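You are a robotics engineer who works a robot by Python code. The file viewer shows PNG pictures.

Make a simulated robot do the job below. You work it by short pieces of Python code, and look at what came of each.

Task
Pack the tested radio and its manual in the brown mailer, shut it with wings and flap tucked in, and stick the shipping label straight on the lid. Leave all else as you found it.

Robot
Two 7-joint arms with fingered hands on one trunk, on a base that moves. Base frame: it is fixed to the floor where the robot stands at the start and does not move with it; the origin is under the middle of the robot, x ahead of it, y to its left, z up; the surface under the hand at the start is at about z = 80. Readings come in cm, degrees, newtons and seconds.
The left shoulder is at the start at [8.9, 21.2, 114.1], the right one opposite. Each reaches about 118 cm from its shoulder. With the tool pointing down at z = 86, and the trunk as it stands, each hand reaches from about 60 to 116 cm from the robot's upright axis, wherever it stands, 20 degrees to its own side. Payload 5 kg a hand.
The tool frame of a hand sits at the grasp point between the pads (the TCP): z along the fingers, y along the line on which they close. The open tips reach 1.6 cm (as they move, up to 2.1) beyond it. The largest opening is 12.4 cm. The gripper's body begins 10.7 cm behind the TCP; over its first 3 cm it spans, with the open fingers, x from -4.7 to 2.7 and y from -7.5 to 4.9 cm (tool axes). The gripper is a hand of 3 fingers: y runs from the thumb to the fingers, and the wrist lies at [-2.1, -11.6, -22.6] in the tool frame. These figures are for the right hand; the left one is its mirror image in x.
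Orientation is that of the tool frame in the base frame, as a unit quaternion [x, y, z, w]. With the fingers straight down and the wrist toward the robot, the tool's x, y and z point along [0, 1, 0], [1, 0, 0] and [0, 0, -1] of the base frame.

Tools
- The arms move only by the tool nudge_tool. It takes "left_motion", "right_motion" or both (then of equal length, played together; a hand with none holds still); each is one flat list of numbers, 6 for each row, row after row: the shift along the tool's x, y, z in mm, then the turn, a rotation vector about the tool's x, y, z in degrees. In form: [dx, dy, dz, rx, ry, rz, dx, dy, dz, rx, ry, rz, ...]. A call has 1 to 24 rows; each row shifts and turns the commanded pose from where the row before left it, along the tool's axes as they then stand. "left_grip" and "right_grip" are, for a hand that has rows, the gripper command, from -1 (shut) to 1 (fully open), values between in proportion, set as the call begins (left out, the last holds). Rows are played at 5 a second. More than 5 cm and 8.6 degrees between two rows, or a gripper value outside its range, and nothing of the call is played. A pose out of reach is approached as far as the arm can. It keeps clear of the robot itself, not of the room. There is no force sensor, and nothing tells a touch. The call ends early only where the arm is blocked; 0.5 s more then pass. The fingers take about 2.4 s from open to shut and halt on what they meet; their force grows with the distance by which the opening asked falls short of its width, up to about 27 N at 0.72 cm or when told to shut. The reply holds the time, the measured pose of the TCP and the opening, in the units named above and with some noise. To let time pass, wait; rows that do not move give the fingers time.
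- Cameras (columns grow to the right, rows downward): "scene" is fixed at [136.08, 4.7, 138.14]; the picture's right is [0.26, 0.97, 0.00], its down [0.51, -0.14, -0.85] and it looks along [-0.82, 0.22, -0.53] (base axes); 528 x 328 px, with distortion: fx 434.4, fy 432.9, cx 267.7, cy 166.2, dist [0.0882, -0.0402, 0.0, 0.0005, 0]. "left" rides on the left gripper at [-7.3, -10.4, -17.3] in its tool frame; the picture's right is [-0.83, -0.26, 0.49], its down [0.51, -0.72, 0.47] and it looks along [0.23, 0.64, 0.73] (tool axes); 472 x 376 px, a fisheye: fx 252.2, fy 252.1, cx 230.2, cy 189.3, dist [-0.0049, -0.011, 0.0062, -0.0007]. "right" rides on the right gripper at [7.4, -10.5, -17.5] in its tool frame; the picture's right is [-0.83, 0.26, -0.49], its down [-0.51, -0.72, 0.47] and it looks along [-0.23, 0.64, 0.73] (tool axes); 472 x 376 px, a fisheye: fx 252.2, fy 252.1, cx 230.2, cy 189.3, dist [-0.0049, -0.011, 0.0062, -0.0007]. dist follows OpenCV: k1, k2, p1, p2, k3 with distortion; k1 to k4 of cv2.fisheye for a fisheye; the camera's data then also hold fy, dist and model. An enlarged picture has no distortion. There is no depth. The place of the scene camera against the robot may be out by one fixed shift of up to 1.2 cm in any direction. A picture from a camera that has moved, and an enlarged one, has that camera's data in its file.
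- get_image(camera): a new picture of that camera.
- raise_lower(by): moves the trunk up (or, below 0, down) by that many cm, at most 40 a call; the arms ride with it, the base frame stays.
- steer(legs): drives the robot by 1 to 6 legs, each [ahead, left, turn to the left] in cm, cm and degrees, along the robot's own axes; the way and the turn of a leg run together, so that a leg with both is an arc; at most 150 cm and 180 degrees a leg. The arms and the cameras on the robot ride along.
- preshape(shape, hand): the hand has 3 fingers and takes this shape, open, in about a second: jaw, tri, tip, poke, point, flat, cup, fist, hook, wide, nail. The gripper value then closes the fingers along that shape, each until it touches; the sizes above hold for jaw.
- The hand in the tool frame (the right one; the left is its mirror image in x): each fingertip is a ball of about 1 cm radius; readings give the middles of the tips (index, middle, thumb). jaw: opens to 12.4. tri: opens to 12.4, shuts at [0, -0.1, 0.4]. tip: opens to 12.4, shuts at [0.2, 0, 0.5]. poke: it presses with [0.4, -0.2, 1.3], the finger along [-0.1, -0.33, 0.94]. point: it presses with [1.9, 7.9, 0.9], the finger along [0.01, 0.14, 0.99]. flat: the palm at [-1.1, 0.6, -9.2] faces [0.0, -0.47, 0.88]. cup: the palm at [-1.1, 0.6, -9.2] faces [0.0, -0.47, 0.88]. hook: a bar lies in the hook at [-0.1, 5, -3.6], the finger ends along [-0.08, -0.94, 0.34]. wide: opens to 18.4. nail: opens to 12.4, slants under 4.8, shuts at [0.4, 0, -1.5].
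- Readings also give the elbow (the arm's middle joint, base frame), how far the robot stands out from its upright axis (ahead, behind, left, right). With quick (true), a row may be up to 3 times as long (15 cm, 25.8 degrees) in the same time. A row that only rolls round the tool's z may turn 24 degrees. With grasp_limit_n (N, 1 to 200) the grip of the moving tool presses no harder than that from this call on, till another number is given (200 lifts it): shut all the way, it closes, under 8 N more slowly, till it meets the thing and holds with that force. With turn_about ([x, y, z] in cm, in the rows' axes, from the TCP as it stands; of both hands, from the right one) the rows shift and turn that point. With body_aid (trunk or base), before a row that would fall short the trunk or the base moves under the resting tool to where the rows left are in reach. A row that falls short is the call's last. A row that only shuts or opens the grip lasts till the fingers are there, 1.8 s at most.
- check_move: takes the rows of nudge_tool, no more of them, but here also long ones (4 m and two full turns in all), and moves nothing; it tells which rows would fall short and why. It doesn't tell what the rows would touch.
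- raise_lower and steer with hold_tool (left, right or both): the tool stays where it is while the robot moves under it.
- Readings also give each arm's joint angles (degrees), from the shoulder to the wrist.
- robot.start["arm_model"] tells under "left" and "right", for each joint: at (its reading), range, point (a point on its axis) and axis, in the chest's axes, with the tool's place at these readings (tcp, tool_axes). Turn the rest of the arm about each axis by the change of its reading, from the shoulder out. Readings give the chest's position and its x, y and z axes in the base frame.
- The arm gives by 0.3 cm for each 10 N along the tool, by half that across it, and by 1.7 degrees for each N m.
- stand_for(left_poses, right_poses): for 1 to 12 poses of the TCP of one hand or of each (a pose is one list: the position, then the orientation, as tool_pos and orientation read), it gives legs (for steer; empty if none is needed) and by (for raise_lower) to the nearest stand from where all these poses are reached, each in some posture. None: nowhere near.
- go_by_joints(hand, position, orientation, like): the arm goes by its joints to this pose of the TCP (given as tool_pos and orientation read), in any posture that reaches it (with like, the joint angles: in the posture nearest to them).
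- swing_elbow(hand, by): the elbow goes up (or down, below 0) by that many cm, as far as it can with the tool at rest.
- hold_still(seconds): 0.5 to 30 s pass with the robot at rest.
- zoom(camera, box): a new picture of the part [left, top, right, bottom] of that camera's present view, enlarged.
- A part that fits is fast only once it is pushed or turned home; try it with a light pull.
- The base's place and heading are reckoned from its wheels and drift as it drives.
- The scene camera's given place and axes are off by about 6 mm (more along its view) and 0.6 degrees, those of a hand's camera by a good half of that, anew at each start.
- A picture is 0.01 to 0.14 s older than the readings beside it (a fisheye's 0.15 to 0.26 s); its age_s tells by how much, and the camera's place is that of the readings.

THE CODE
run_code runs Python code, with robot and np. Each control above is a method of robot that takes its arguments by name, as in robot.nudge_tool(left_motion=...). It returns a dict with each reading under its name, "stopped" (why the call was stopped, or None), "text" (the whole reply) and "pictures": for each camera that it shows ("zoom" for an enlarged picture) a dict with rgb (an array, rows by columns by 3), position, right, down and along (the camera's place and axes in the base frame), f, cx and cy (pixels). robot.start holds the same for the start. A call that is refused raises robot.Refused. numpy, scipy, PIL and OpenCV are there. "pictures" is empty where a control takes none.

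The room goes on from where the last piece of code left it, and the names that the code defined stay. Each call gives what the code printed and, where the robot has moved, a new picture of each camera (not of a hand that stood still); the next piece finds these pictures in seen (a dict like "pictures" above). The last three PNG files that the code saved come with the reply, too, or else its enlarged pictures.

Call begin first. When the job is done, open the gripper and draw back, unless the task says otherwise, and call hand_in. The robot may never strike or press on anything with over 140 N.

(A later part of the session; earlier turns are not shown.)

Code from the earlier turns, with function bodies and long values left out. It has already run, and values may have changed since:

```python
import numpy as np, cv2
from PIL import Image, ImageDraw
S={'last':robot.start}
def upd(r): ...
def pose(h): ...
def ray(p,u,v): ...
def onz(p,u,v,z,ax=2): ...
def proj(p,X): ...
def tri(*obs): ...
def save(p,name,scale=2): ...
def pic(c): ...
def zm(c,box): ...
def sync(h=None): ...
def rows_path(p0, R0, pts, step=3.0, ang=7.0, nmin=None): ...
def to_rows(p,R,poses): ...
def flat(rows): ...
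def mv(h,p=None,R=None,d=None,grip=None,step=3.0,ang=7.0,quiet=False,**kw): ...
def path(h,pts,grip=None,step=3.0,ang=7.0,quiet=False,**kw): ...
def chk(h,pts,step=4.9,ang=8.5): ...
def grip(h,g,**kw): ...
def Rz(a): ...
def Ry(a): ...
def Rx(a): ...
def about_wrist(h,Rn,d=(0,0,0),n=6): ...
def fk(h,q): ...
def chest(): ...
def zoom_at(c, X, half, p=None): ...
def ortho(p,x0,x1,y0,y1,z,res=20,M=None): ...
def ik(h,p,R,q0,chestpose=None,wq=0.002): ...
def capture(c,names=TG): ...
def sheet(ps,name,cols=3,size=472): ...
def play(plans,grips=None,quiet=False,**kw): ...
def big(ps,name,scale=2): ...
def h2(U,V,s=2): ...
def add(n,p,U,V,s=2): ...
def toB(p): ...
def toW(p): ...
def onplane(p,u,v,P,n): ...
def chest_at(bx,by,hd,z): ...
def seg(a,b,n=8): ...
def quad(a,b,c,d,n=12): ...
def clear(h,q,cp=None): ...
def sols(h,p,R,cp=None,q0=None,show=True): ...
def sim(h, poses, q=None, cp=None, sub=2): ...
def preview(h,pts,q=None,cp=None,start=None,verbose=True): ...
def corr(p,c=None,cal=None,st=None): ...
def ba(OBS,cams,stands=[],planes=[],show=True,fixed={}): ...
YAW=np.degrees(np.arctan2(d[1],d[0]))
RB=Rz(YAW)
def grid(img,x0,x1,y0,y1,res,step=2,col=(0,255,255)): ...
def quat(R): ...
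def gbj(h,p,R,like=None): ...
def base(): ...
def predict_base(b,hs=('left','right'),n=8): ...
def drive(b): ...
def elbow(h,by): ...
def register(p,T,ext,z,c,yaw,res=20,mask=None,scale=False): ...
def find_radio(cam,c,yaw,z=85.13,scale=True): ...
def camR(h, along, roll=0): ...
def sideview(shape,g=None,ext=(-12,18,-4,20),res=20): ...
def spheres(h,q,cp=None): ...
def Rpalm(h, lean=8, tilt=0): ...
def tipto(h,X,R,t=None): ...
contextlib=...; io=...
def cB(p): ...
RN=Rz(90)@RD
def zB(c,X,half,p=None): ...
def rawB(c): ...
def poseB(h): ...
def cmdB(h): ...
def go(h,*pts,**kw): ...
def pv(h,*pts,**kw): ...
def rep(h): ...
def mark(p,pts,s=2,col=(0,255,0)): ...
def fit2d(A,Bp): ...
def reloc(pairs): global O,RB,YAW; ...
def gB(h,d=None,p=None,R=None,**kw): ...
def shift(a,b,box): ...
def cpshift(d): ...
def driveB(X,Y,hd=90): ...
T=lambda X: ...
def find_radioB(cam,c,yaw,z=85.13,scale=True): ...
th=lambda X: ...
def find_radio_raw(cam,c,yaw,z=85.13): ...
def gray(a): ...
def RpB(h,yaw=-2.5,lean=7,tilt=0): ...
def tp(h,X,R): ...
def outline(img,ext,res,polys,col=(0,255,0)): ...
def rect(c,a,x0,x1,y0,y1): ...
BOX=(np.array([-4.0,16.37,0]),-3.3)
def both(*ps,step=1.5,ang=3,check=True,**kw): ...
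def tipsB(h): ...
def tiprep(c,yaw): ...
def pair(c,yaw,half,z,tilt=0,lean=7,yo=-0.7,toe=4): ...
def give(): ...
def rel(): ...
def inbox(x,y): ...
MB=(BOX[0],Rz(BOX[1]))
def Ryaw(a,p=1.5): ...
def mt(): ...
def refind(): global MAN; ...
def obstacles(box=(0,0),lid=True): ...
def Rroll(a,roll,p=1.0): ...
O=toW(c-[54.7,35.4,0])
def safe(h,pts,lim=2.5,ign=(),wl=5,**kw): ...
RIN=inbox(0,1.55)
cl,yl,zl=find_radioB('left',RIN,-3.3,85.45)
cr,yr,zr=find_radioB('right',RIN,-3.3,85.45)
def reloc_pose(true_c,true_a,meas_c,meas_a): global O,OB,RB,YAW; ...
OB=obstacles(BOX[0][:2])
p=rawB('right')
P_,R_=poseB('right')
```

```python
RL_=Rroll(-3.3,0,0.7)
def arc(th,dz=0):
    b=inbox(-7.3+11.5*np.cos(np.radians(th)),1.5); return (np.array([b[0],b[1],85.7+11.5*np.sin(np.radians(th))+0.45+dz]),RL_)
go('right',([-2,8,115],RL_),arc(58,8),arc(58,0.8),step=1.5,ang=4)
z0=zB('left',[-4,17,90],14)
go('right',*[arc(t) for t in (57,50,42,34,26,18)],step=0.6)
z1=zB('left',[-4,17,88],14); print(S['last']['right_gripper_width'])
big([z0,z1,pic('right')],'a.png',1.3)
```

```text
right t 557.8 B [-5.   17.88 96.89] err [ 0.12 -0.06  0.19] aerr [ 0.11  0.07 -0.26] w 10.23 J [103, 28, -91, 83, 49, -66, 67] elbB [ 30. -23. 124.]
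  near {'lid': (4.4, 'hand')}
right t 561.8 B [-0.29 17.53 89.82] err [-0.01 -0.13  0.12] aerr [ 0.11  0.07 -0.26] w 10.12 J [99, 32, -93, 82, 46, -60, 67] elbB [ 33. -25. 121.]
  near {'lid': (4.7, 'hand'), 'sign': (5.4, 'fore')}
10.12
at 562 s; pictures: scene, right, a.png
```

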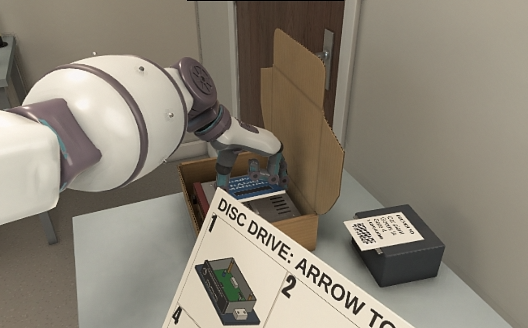

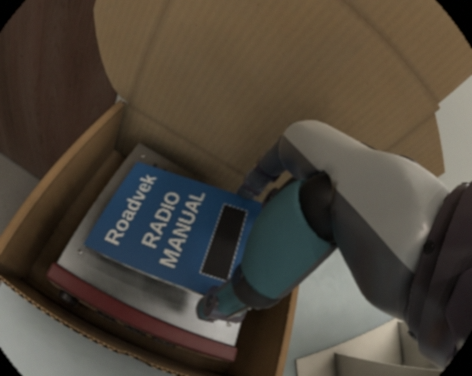

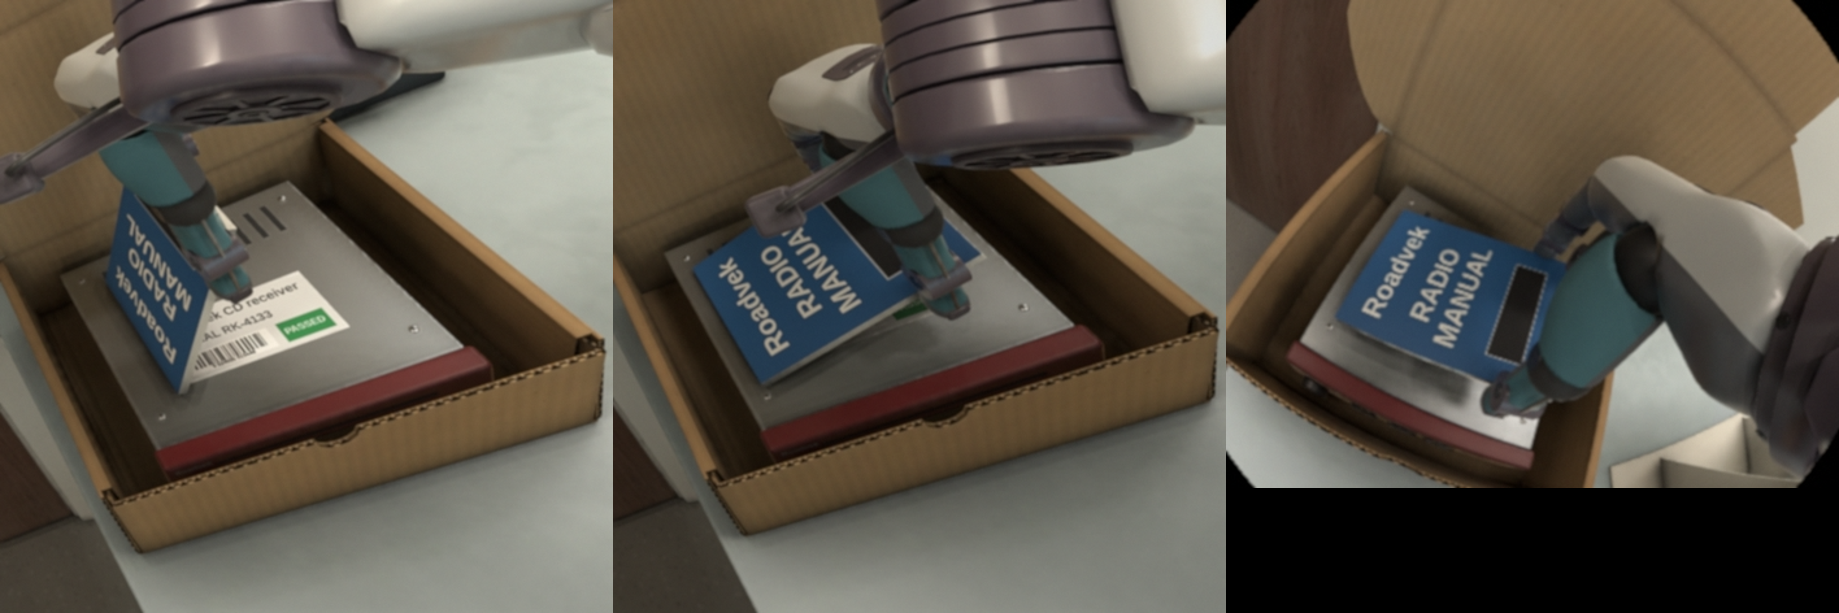

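```python
go('right',*[arc(t) for t in (12,7,4.8)],step=0.5,ign=('table',)); print(tipsB('right'))
grip('right',0.92,grasp_limit_n=200)
gB('right',d=[0,-0.3,4],step=1,quiet=True)
go('right',([-2,8,104],RL_),([4,-2,112],RL_))
zl=zB('left',[-4,16,86],16); zr=zB('right',[-4,16,86],16)
ext=(-15,15,-13,13)
big([grid(ortho(z,*ext,86.0,28,MB),*ext,28) for z in (zl,zr)],'a.png',1)
```

```text
right t 566.0 B [ 0.16 17.54 87.18] err [-0.08 -0.08  0.07] aerr [ 0.11  0.07 -0.26] w 10.12 J [97, 32, -93, 81, 44, -58, 68] elbB [ 32. -24. 120.]
  near {'lid': (4.8, 'hand'), 'sign': (4.0, 'fore')}
[[ 0.39 23.33 86.75]
 [ 1.45 17.15 94.18]
 [-0.12 11.33 86.66]]
right width 11.41 [[-0.01, 6.92, 0.44], [-1.3, -0.5, -5.68], [-0.01, -6.96, 0.35]]
right t 575.6 B [  4.04  -2.14 112.1 ] err [ 0.04 -0.14  0.1 ] aerr [ 0.12  0.19 -0.26] w 11.41 J [113, 51, -87, 120, 57, -82, 74] elbB [ 45. -33. 132.]
at 576 s; pictures: scene, right, a.png
```

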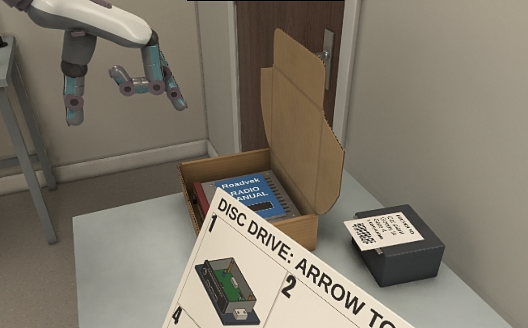

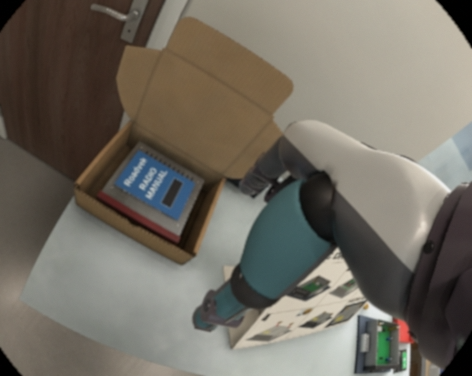

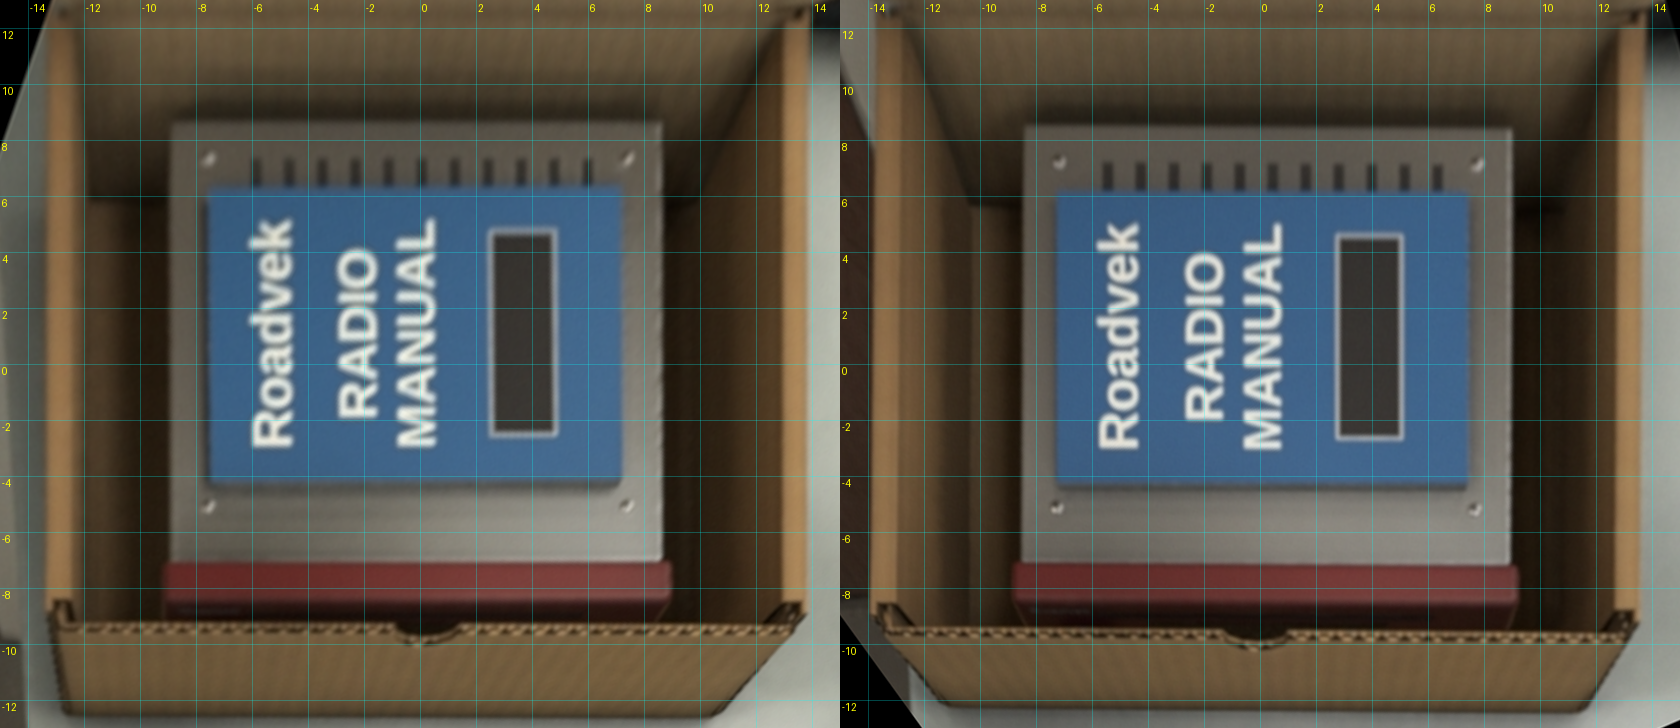

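```python
print(RN, BOX)
rep('left'); rep('right')
```

```text
[[-1.  0.  0.]
 [ 0.  1.  0.]
 [ 0.  0. -1.]] (array([-4.  , 16.37,  0.  ]), -3.3)
left t 575.6 B [-23.15  -2.45 125.99] err [-0.02  0.05 -0.12] aerr [0. 0. 0.] w 11.7 J [110, 49, -70, 128, 46, -92, 73] elbB [-66. -31. 131.]
right t 575.6 B [  4.04  -2.14 112.1 ] err [ 0.04 -0.14  0.1 ] aerr [ 0.12  0.19 -0.26] w 11.41 J [113, 51, -87, 120, 57, -82, 74] elbB [ 45. -33. 132.]
at 576 s; pictures: none, as the robot has not moved
```

```python
a=rawB('scene');b=rawB('left');c=rawB('right')
big([a,b,c],'a.png',1.25)
z=zB('scene',[-4,20,98],24)
big([z],'b.png',1.5)
```

```text
at 579 s; pictures: a.png, b.png
```

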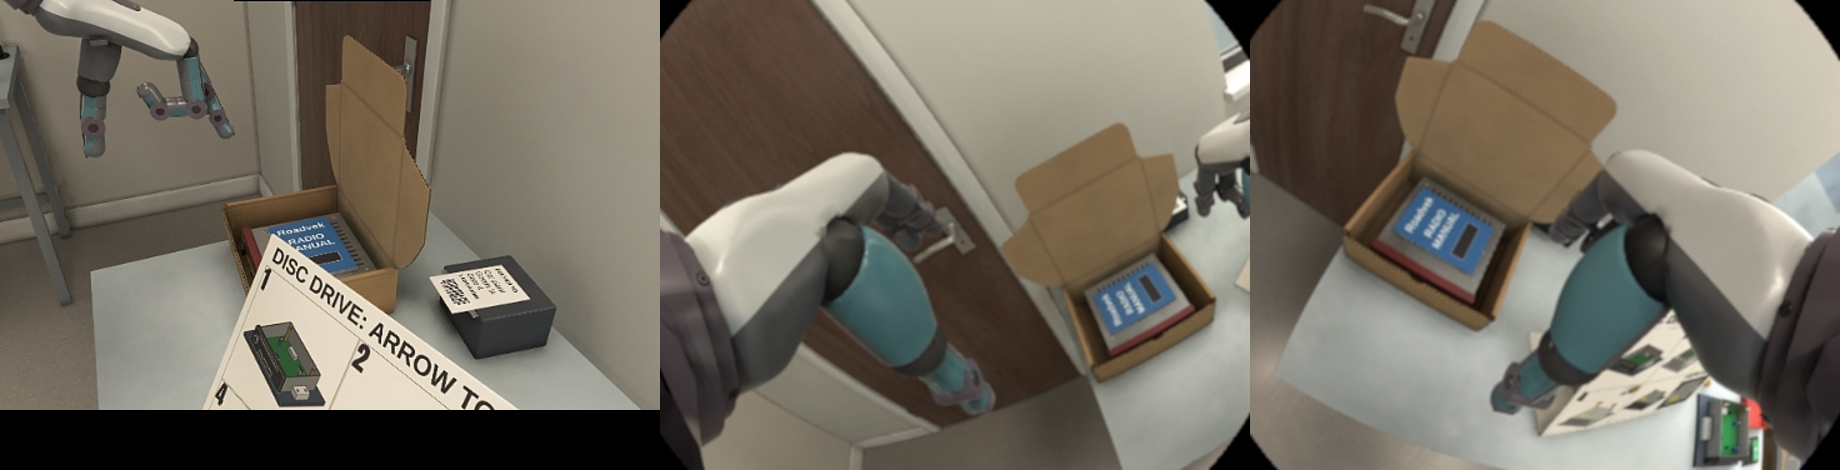

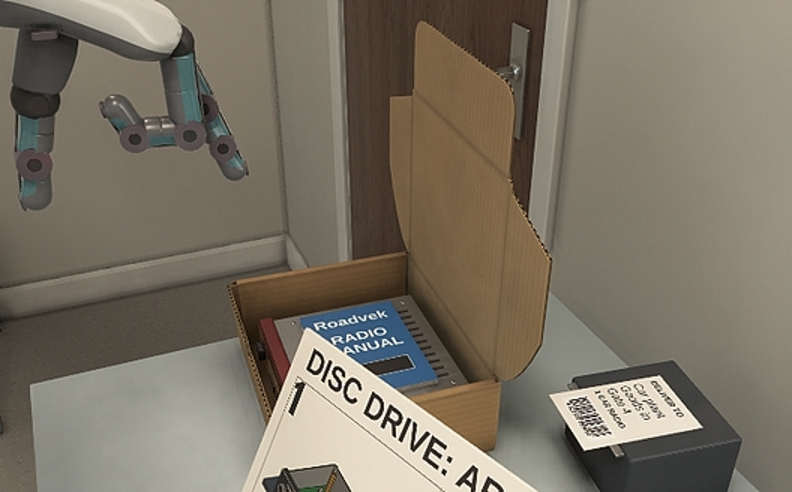

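```python
def bx(P):
    P=np.array(P,float); return P@Rz(BOX[1]).T+np.array([BOX[0][0],BOX[0][1],0])
def unbx(P):
    P=np.array(P,float); return (P-np.array([BOX[0][0],BOX[0][1],0]))@Rz(BOX[1])
HY,HZ=10.0,89.0; LW=11.55; LL=19.7
def lidax(a):
    a=np.radians(a); return np.array([0,-np.cos(a),np.sin(a)]), np.array([0,-np.sin(a),-np.cos(a)])  # along the lid, inner normal
def lidp(a,x,s,n=0):
    u,w=lidax(a); return np.array([x,HY,HZ])+u*s+w*n
def wingp(a,sg,f,r,s,o=0):
    f=np.radians(f); return lidp(a,sg*(LW+r*np.cos(f)+o*np.sin(f)),s,r*np.sin(f)-o*np.cos(f))
def flapp(a,f,x,r,o=0):
    f=np.radians(f); return lidp(a,x,LL+r*np.cos(f)+o*np.sin(f),r*np.sin(f)-o*np.cos(f))
WING=[(0,0.3),(3,2.2),(5.6,5),(7.3,8.4),(7.3,16.4),(0,19.0)]
def model(a=90,wl=0,wr=0,fl=0):
    L=[[lidp(a,-LW,0),lidp(a,LW,0),lidp(a,LW,LL),lidp(a,-LW,LL),lidp(a,-LW,0)]]
    L.append([wingp(a,-1,wl,r,s) for r,s in WING]); L.append([wingp(a,1,wr,r,s) for r,s in WING])
    L.append([flapp(a,fl,x,r) for x,r in [(-LW,0),(-LW,4.5),(-10.7,6.5),(-8.6,7.4),(8.6,7.4),(10.7,6.5),(LW,4.5),(LW,0)]])
    L.append([(-12.8,10,88.7),(-12.8,-10,88.7),(12.8,-10,88.7),(12.8,10,88.7),(-12.8,10,88.7)])
    L.append([(-12.8,-10,88.7),(-12.8,-10,80.2),(12.8,-10,80.2),(12.8,10,80.2),(12.8,10,88.7)]); L.append([(12.8,-10,88.7),(12.8,-10,80.2)])
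    return [bx(l) for l in L]
def over(p,L,scale=2,col=(0,255,0)):
    im=Image.fromarray(np.array(p['rgb'],np.uint8)); im=im.resize((int(im.width*scale),int(im.height*scale)),Image.BICUBIC); D=ImageDraw.Draw(im)
    for l in L:
        l=np.array(l); pts=np.concatenate([np.linspace(l[i],l[i+1],8) for i in range(len(l)-1)])
        uv=(proj(p,pts)+0.5)*scale-0.5; D.line([tuple(x) for x in uv],fill=col,width=1)
    return np.array(im)
c0=bx([0,6,98])
zs=zB('scene',c0,24); zl=zB('left',c0,26); zr=zB('right',c0,26)
big([over(z,model(),1.3) for z in (zl,zr)],'a.png',1); big([over(zs,model(),1.5)],'b.png',1)
```

```text
at 581 s; pictures: a.png, b.png
```

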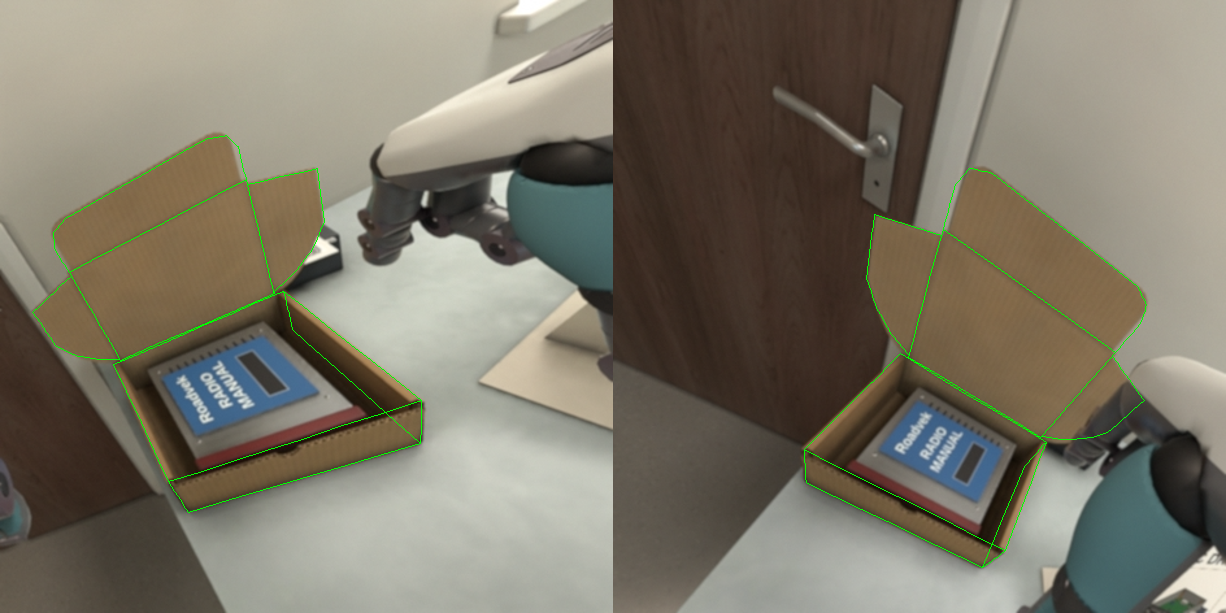

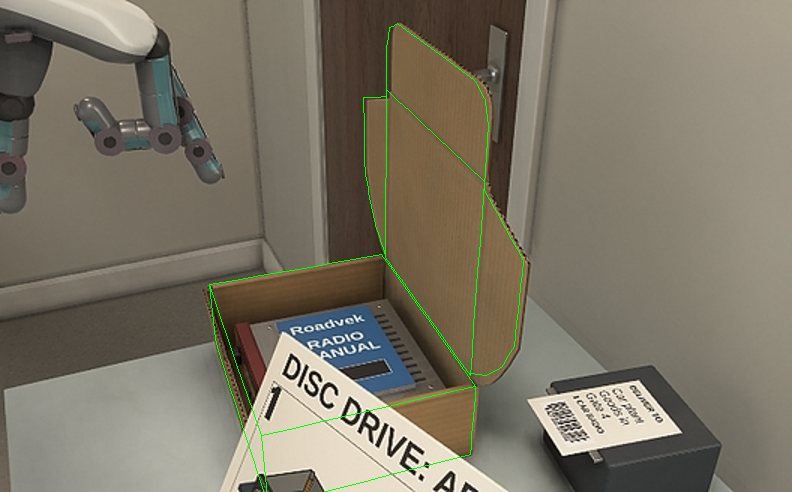

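```python
def fp(X,Rb,tip=(0,0,0)):
    R=Rz(BOX[1])@Rb
    return (bx(X)-R@np.array(tip,float),R)
def tipsb(h): return unbx(tipsB(h))
r=grip('left',0.0)
IL=np.array(r['left_fingertips'][0]); print(IL)
RL=Rz(-25)@Rx(5)@RN
go('left',fp([-17.2,12.2,118],RL,IL),ign=('lid',))
go('left',fp([-17.0,12.0,103.5],RL,IL),ign=('lid',),step=2)
print(tipsb('left'))
def look(m=None,c=(0,4,97),hs=('left','right'),half=24,sc=1.3):
    c0=bx(c); Z={h:zB(h,c0,half) for h in hs+('scene',)}
    L=[] if m is None else model(*m)
    big([over(Z[h],L,sc) for h in hs],'a.png',1); big([over(Z['scene'],L,1.5)],'b.png',1)
    return Z
Z=look((90,0,0,0))
```

```text
left width 6.05 [[-0.8, 3.92, 0.47], [1.44, 4.08, 0.44], [0.01, -4.03, 0.32]]
[-0.8   3.92  0.47]
left t 588.5 B [-23.22  26.42 117.96] err [-0.18 -0.02 -0.17] aerr [ 0.02  0.06 -0.36] w 6.17 J [107, 29, -70, 64, 75, -63, 5] elbB [-53. -22. 129.]
left t 591.3 B [-22.84  25.97 103.54] err [ 0.02 -0.27 -0.09] aerr [ 0.02  0.06 -0.36] w 6.17 J [99, 30, -73, 66, 71, -54, 7] elbB [-53. -23. 122.]
  near {'lid': (4.0, 'hand')}
[[-16.92  11.86 103.4 ]
 [-18.9   12.82 103.46]
 [-21.07   4.9  102.87]]
at 591 s; pictures: scene, left, a.png, b.png
```

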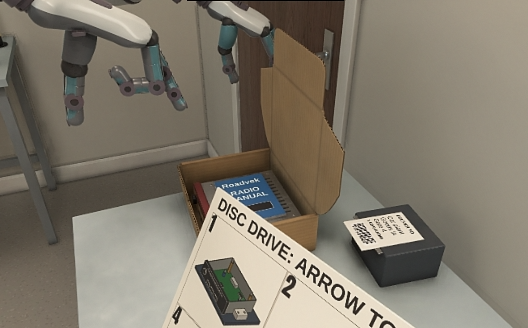

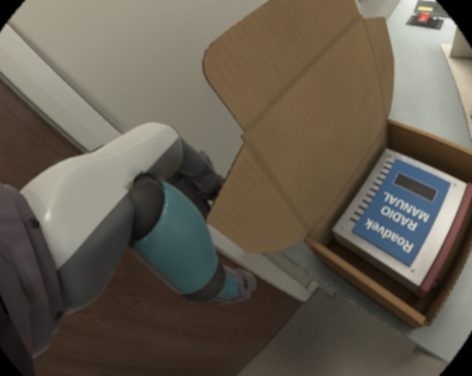

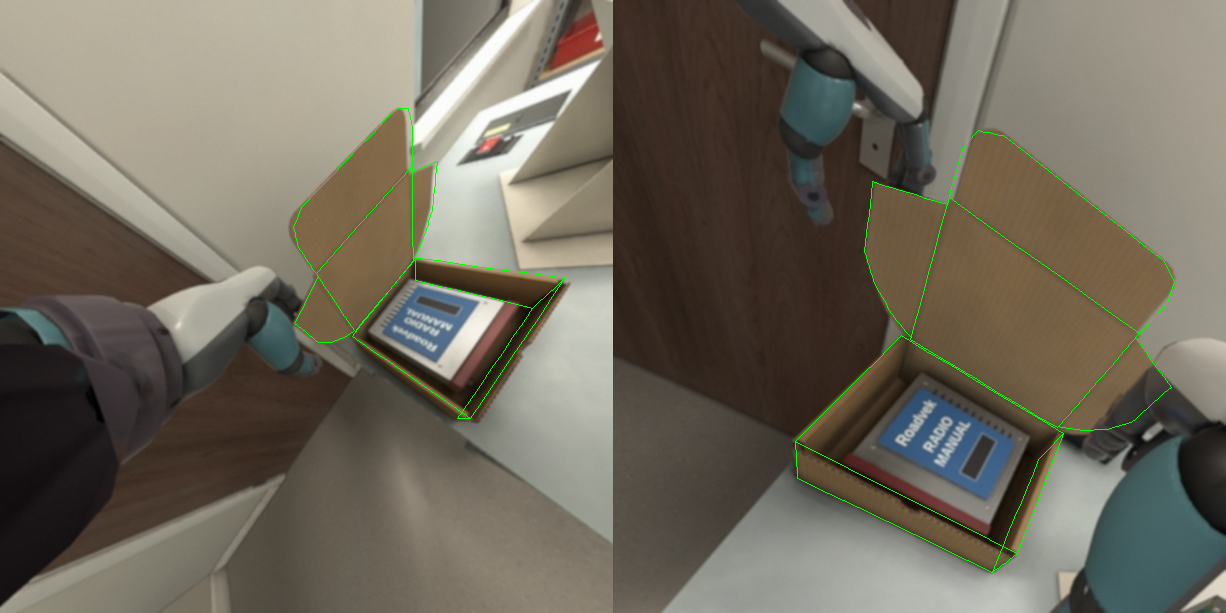

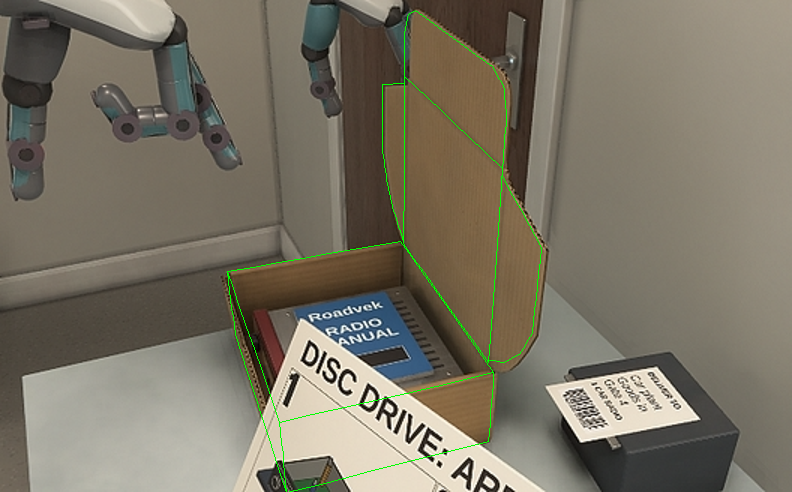

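```python
def wingarc(h,sg,f0,f1,Rb,tip,a=90,r=5.4,s=14.5,o=1.15,df=10,**kw):
    n=max(1,int(np.ceil(abs(f1-f0)/df)))
    ps=[]
    for f in np.linspace(f0,f1,n+1)[1:]:
        R=Rb(f) if callable(Rb) else Rb
        p,Q=fp(wingp(a,sg,f,r,s,o),R,tip); ps.append((toW(p),RB@Q))
    return play({h:ps},**kw)
wingarc('left',-1,-8,35,RL,IL,df=6)
print(tipsb('left'))
Z=look((90,35,0,0))
```

```text
left t 593.2 B [-22.63  22.14 103.64] err [0.1  0.08 0.01] aerr [ 0.17  0.12 -0.13] w 6.16 J [98, 35, -74, 76, 68, -54, 14] elbB [-57. -25. 122.]
[[-16.51   8.07 103.51]
 [-18.5    9.02 103.57]
 [-20.64   1.09 102.96]]
at 593 s; pictures: scene, left, a.png, b.png
```

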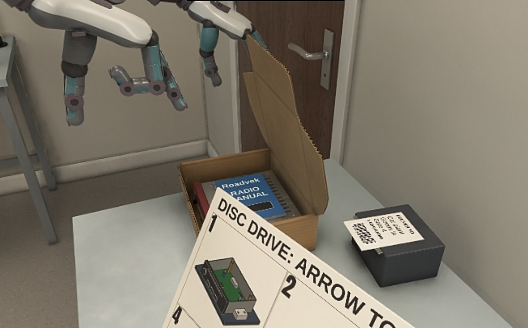

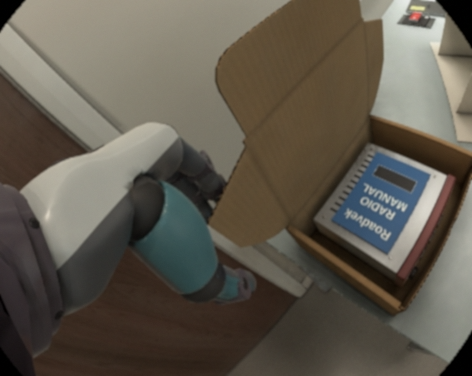

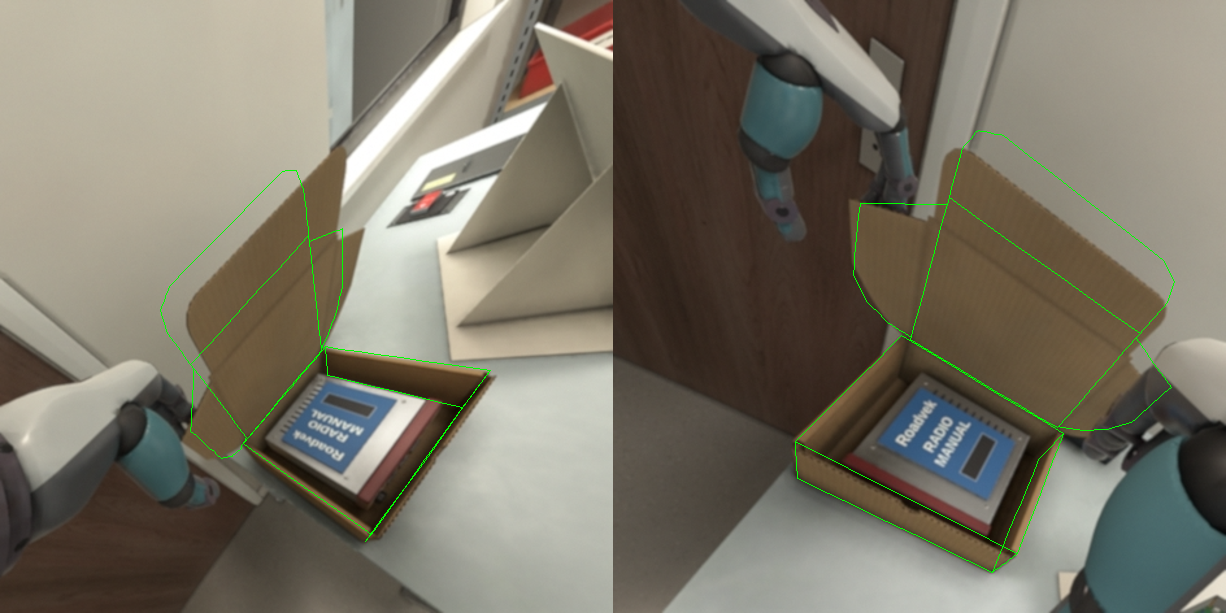

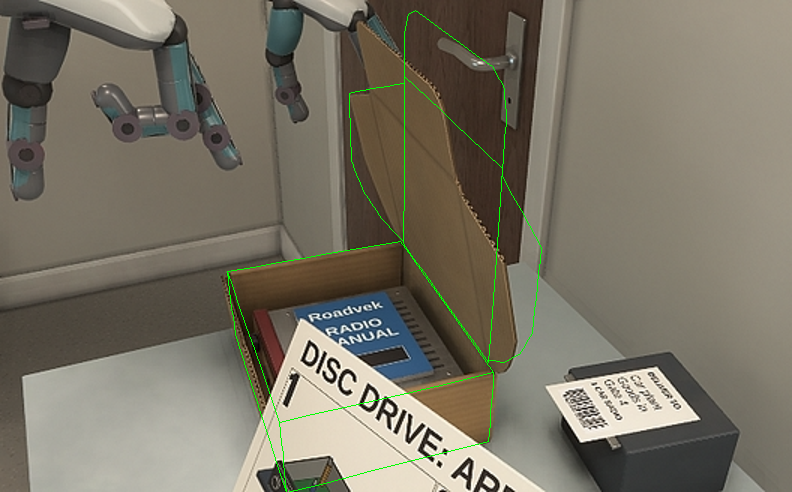

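```python
wingarc('left',-1,35,-8,RL,IL,df=8)
upd(robot.hold_still(seconds=0.6))
Z=look((90,0,0,0))
```

```text
left t 595.0 B [-22.6   26.04 103.69] err [-0.   -0.07  0.06] aerr [ 0.06  0.16 -0.24] w 6.16 J [99, 30, -73, 66, 71, -54, 8] elbB [-53. -23. 122.]
at 596 s; pictures: scene, left, a.png, b.png
```

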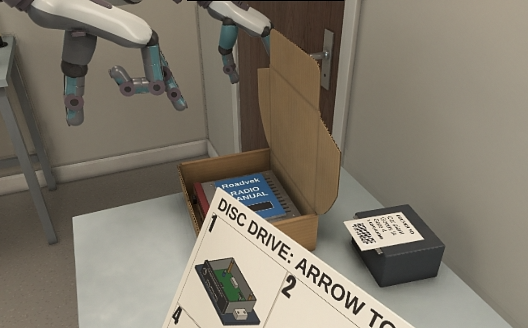

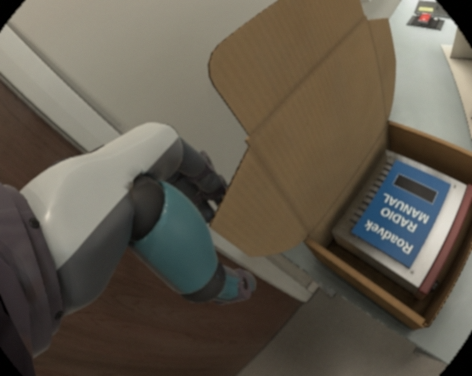

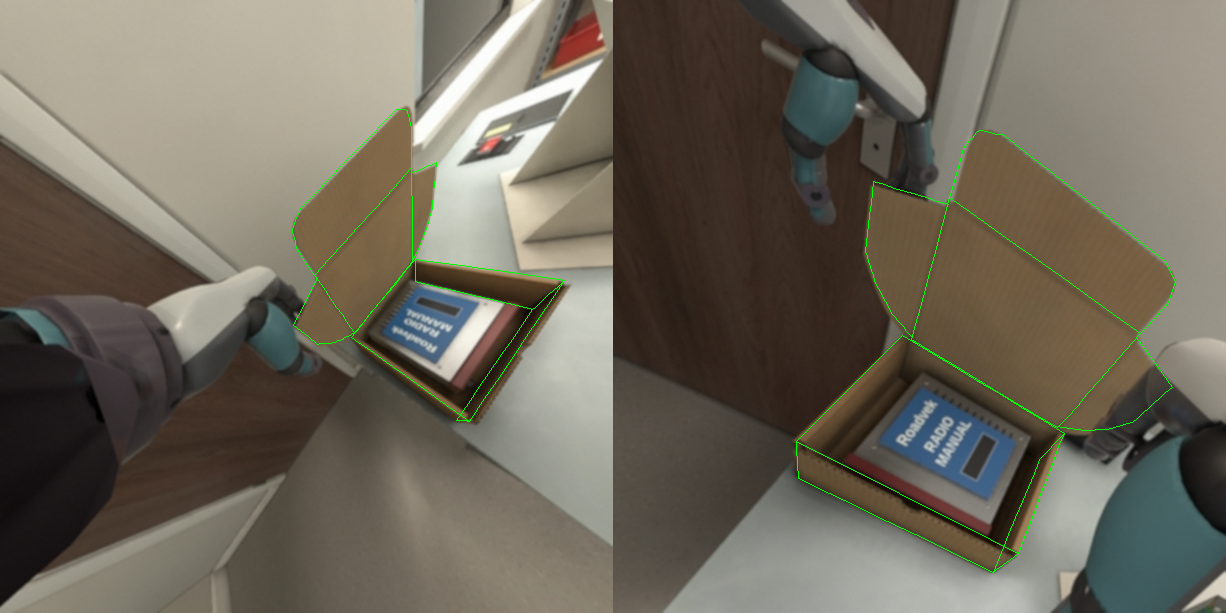

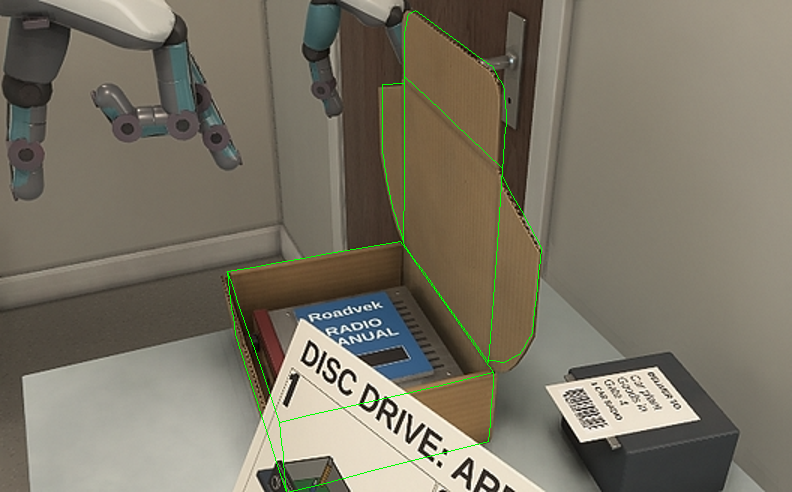

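```python
upd(robot.preshape(shape='jaw',hand='right'))
RH=Rx(0)@RN
go('right',fp([6,-12,121],RH),fp([6,10,121],RH),ign=('lid',),grip=-0.2)
go('right',fp([6,10.0,108.9],RH),ign=('lid',),step=1.5)
r=grip('right',-0.87)
print(tipsb('right'))
Z=look((90,0,0,0))
```

```text
right t 599.4 B [  2.68  26.13 121.14] err [0.12 0.12 0.14] aerr [-0.35 -0.08 -0.26] w 4.97 J [117, 26, -84, 65, 66, -73, 43] elbB [ 28. -22. 136.]
right t 601.7 B [  2.7   26.09 109.11] err [0.13 0.08 0.21] aerr [ 0.11 -0.01 -0.26] w 4.97 J [110, 28, -86, 68, 61, -66, 48] elbB [ 29. -22. 130.]
  near {'lid': (0.7, 'hand')}
right width 0.72 [[0.81, 1.22, 0.54], [-1.54, 1.29, 0.46], [0.0, -1.42, 0.37]]
[[  5.31  11.29 108.56]
 [  7.66  11.35 108.64]
 [  6.11   8.65 108.73]]
at 603 s; pictures: scene, right, a.png, b.png
```

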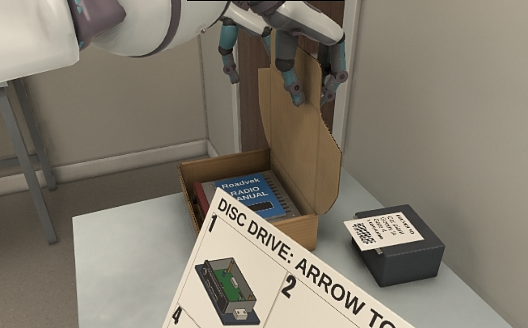

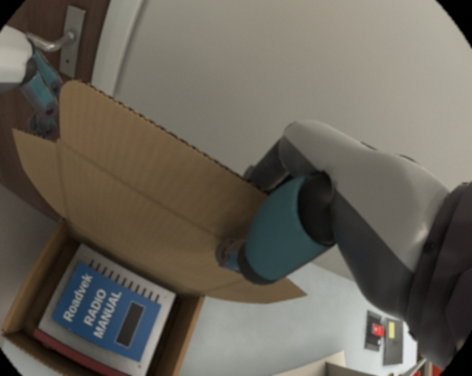

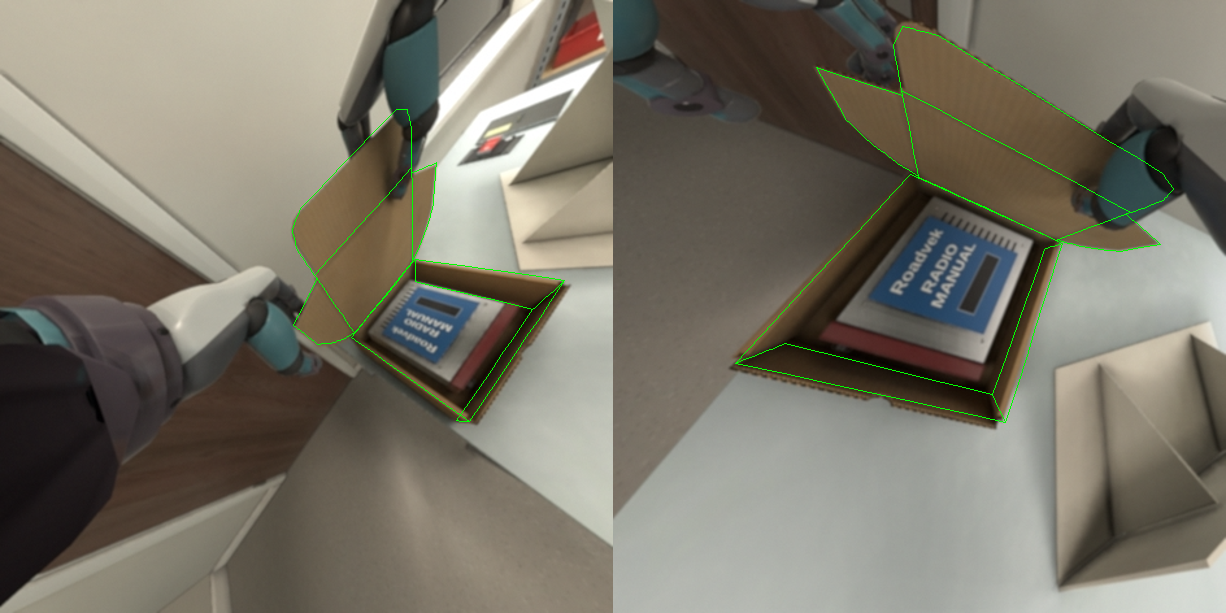

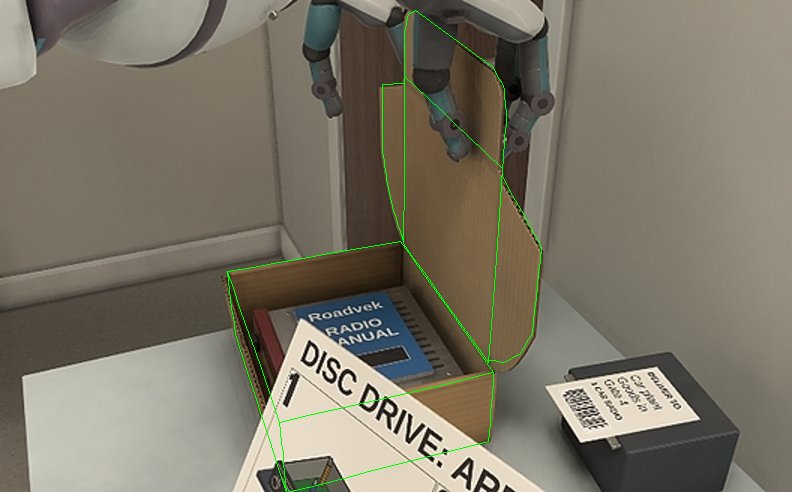

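```python
RLf=lambda f: Rz(-25)@Rx(np.interp(f,[40,140],[5,25]))@RN
wingarc('left',-1,-8,90,RLf,IL,df=6)
print(tipsb('left')); rep('right')
Z=look((90,90,0,0))
```

```text
left t 607.3 B [-19.08  18.59 102.84] err [-0.11 -0.04 -0.1 ] aerr [-0.1  -0.07  0.05] w 6.18 J [93, 39, -73, 89, 54, -46, 27] elbB [-60. -28. 119.]
[[-12.72   4.85 103.44]
 [-14.78   5.64 103.46]
 [-16.83  -2.28 101.5 ]]
right t 607.3 B [  2.64  26.06 109.13] err [0.08 0.05 0.23] aerr [ 0.11 -0.01 -0.26] w 0.71 J [110, 28, -86, 68, 61, -66, 48] elbB [ 29. -22. 130.]
at 607 s; pictures: scene, left, a.png, b.png
```

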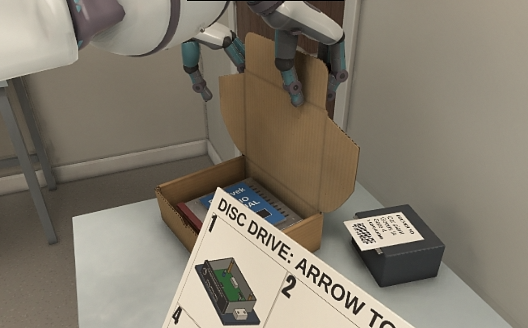

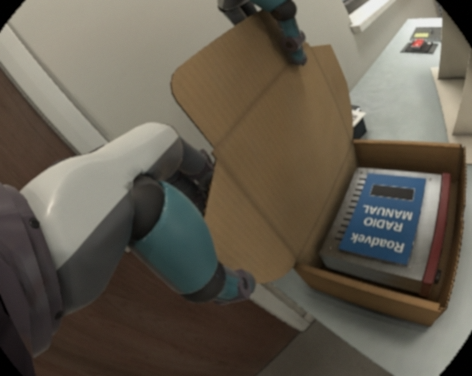

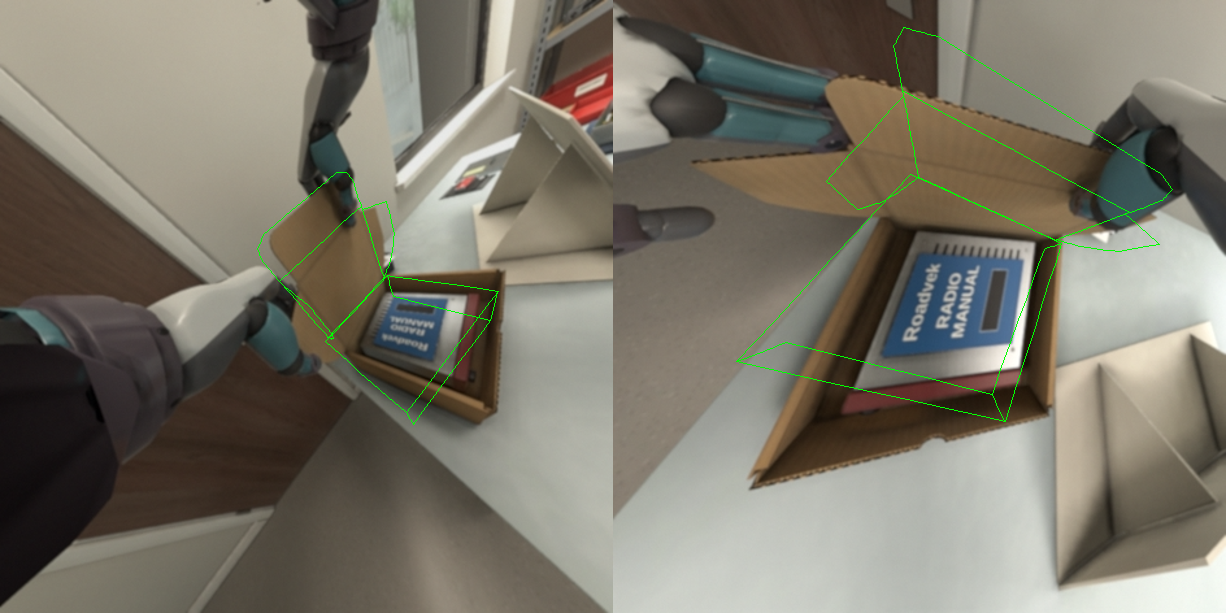

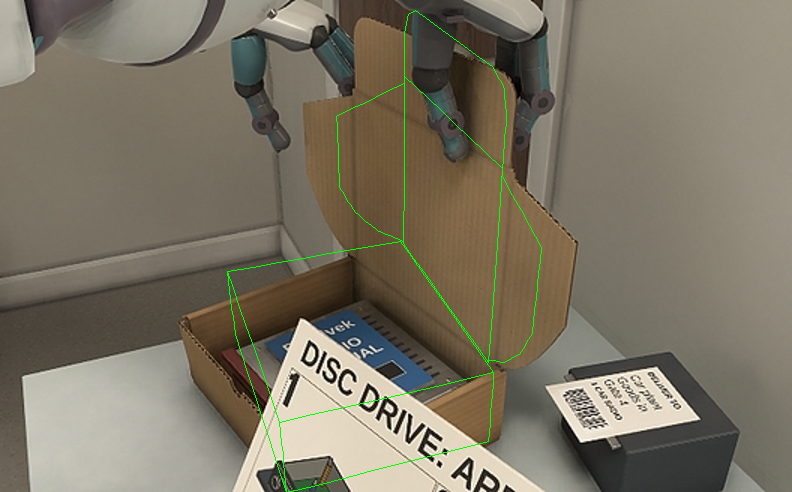

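```python
big([Z['left'],Z['right']],'a.png',1.9); big([Z['scene']],'b.png',2.5)
print(Z['left']['rgb'].shape,Z['right']['rgb'].shape,Z['scene']['rgb'].shape)
```

```text
(472, 472, 3) (472, 472, 3) (328, 528, 3)
at 607 s; pictures: a.png, b.png
```

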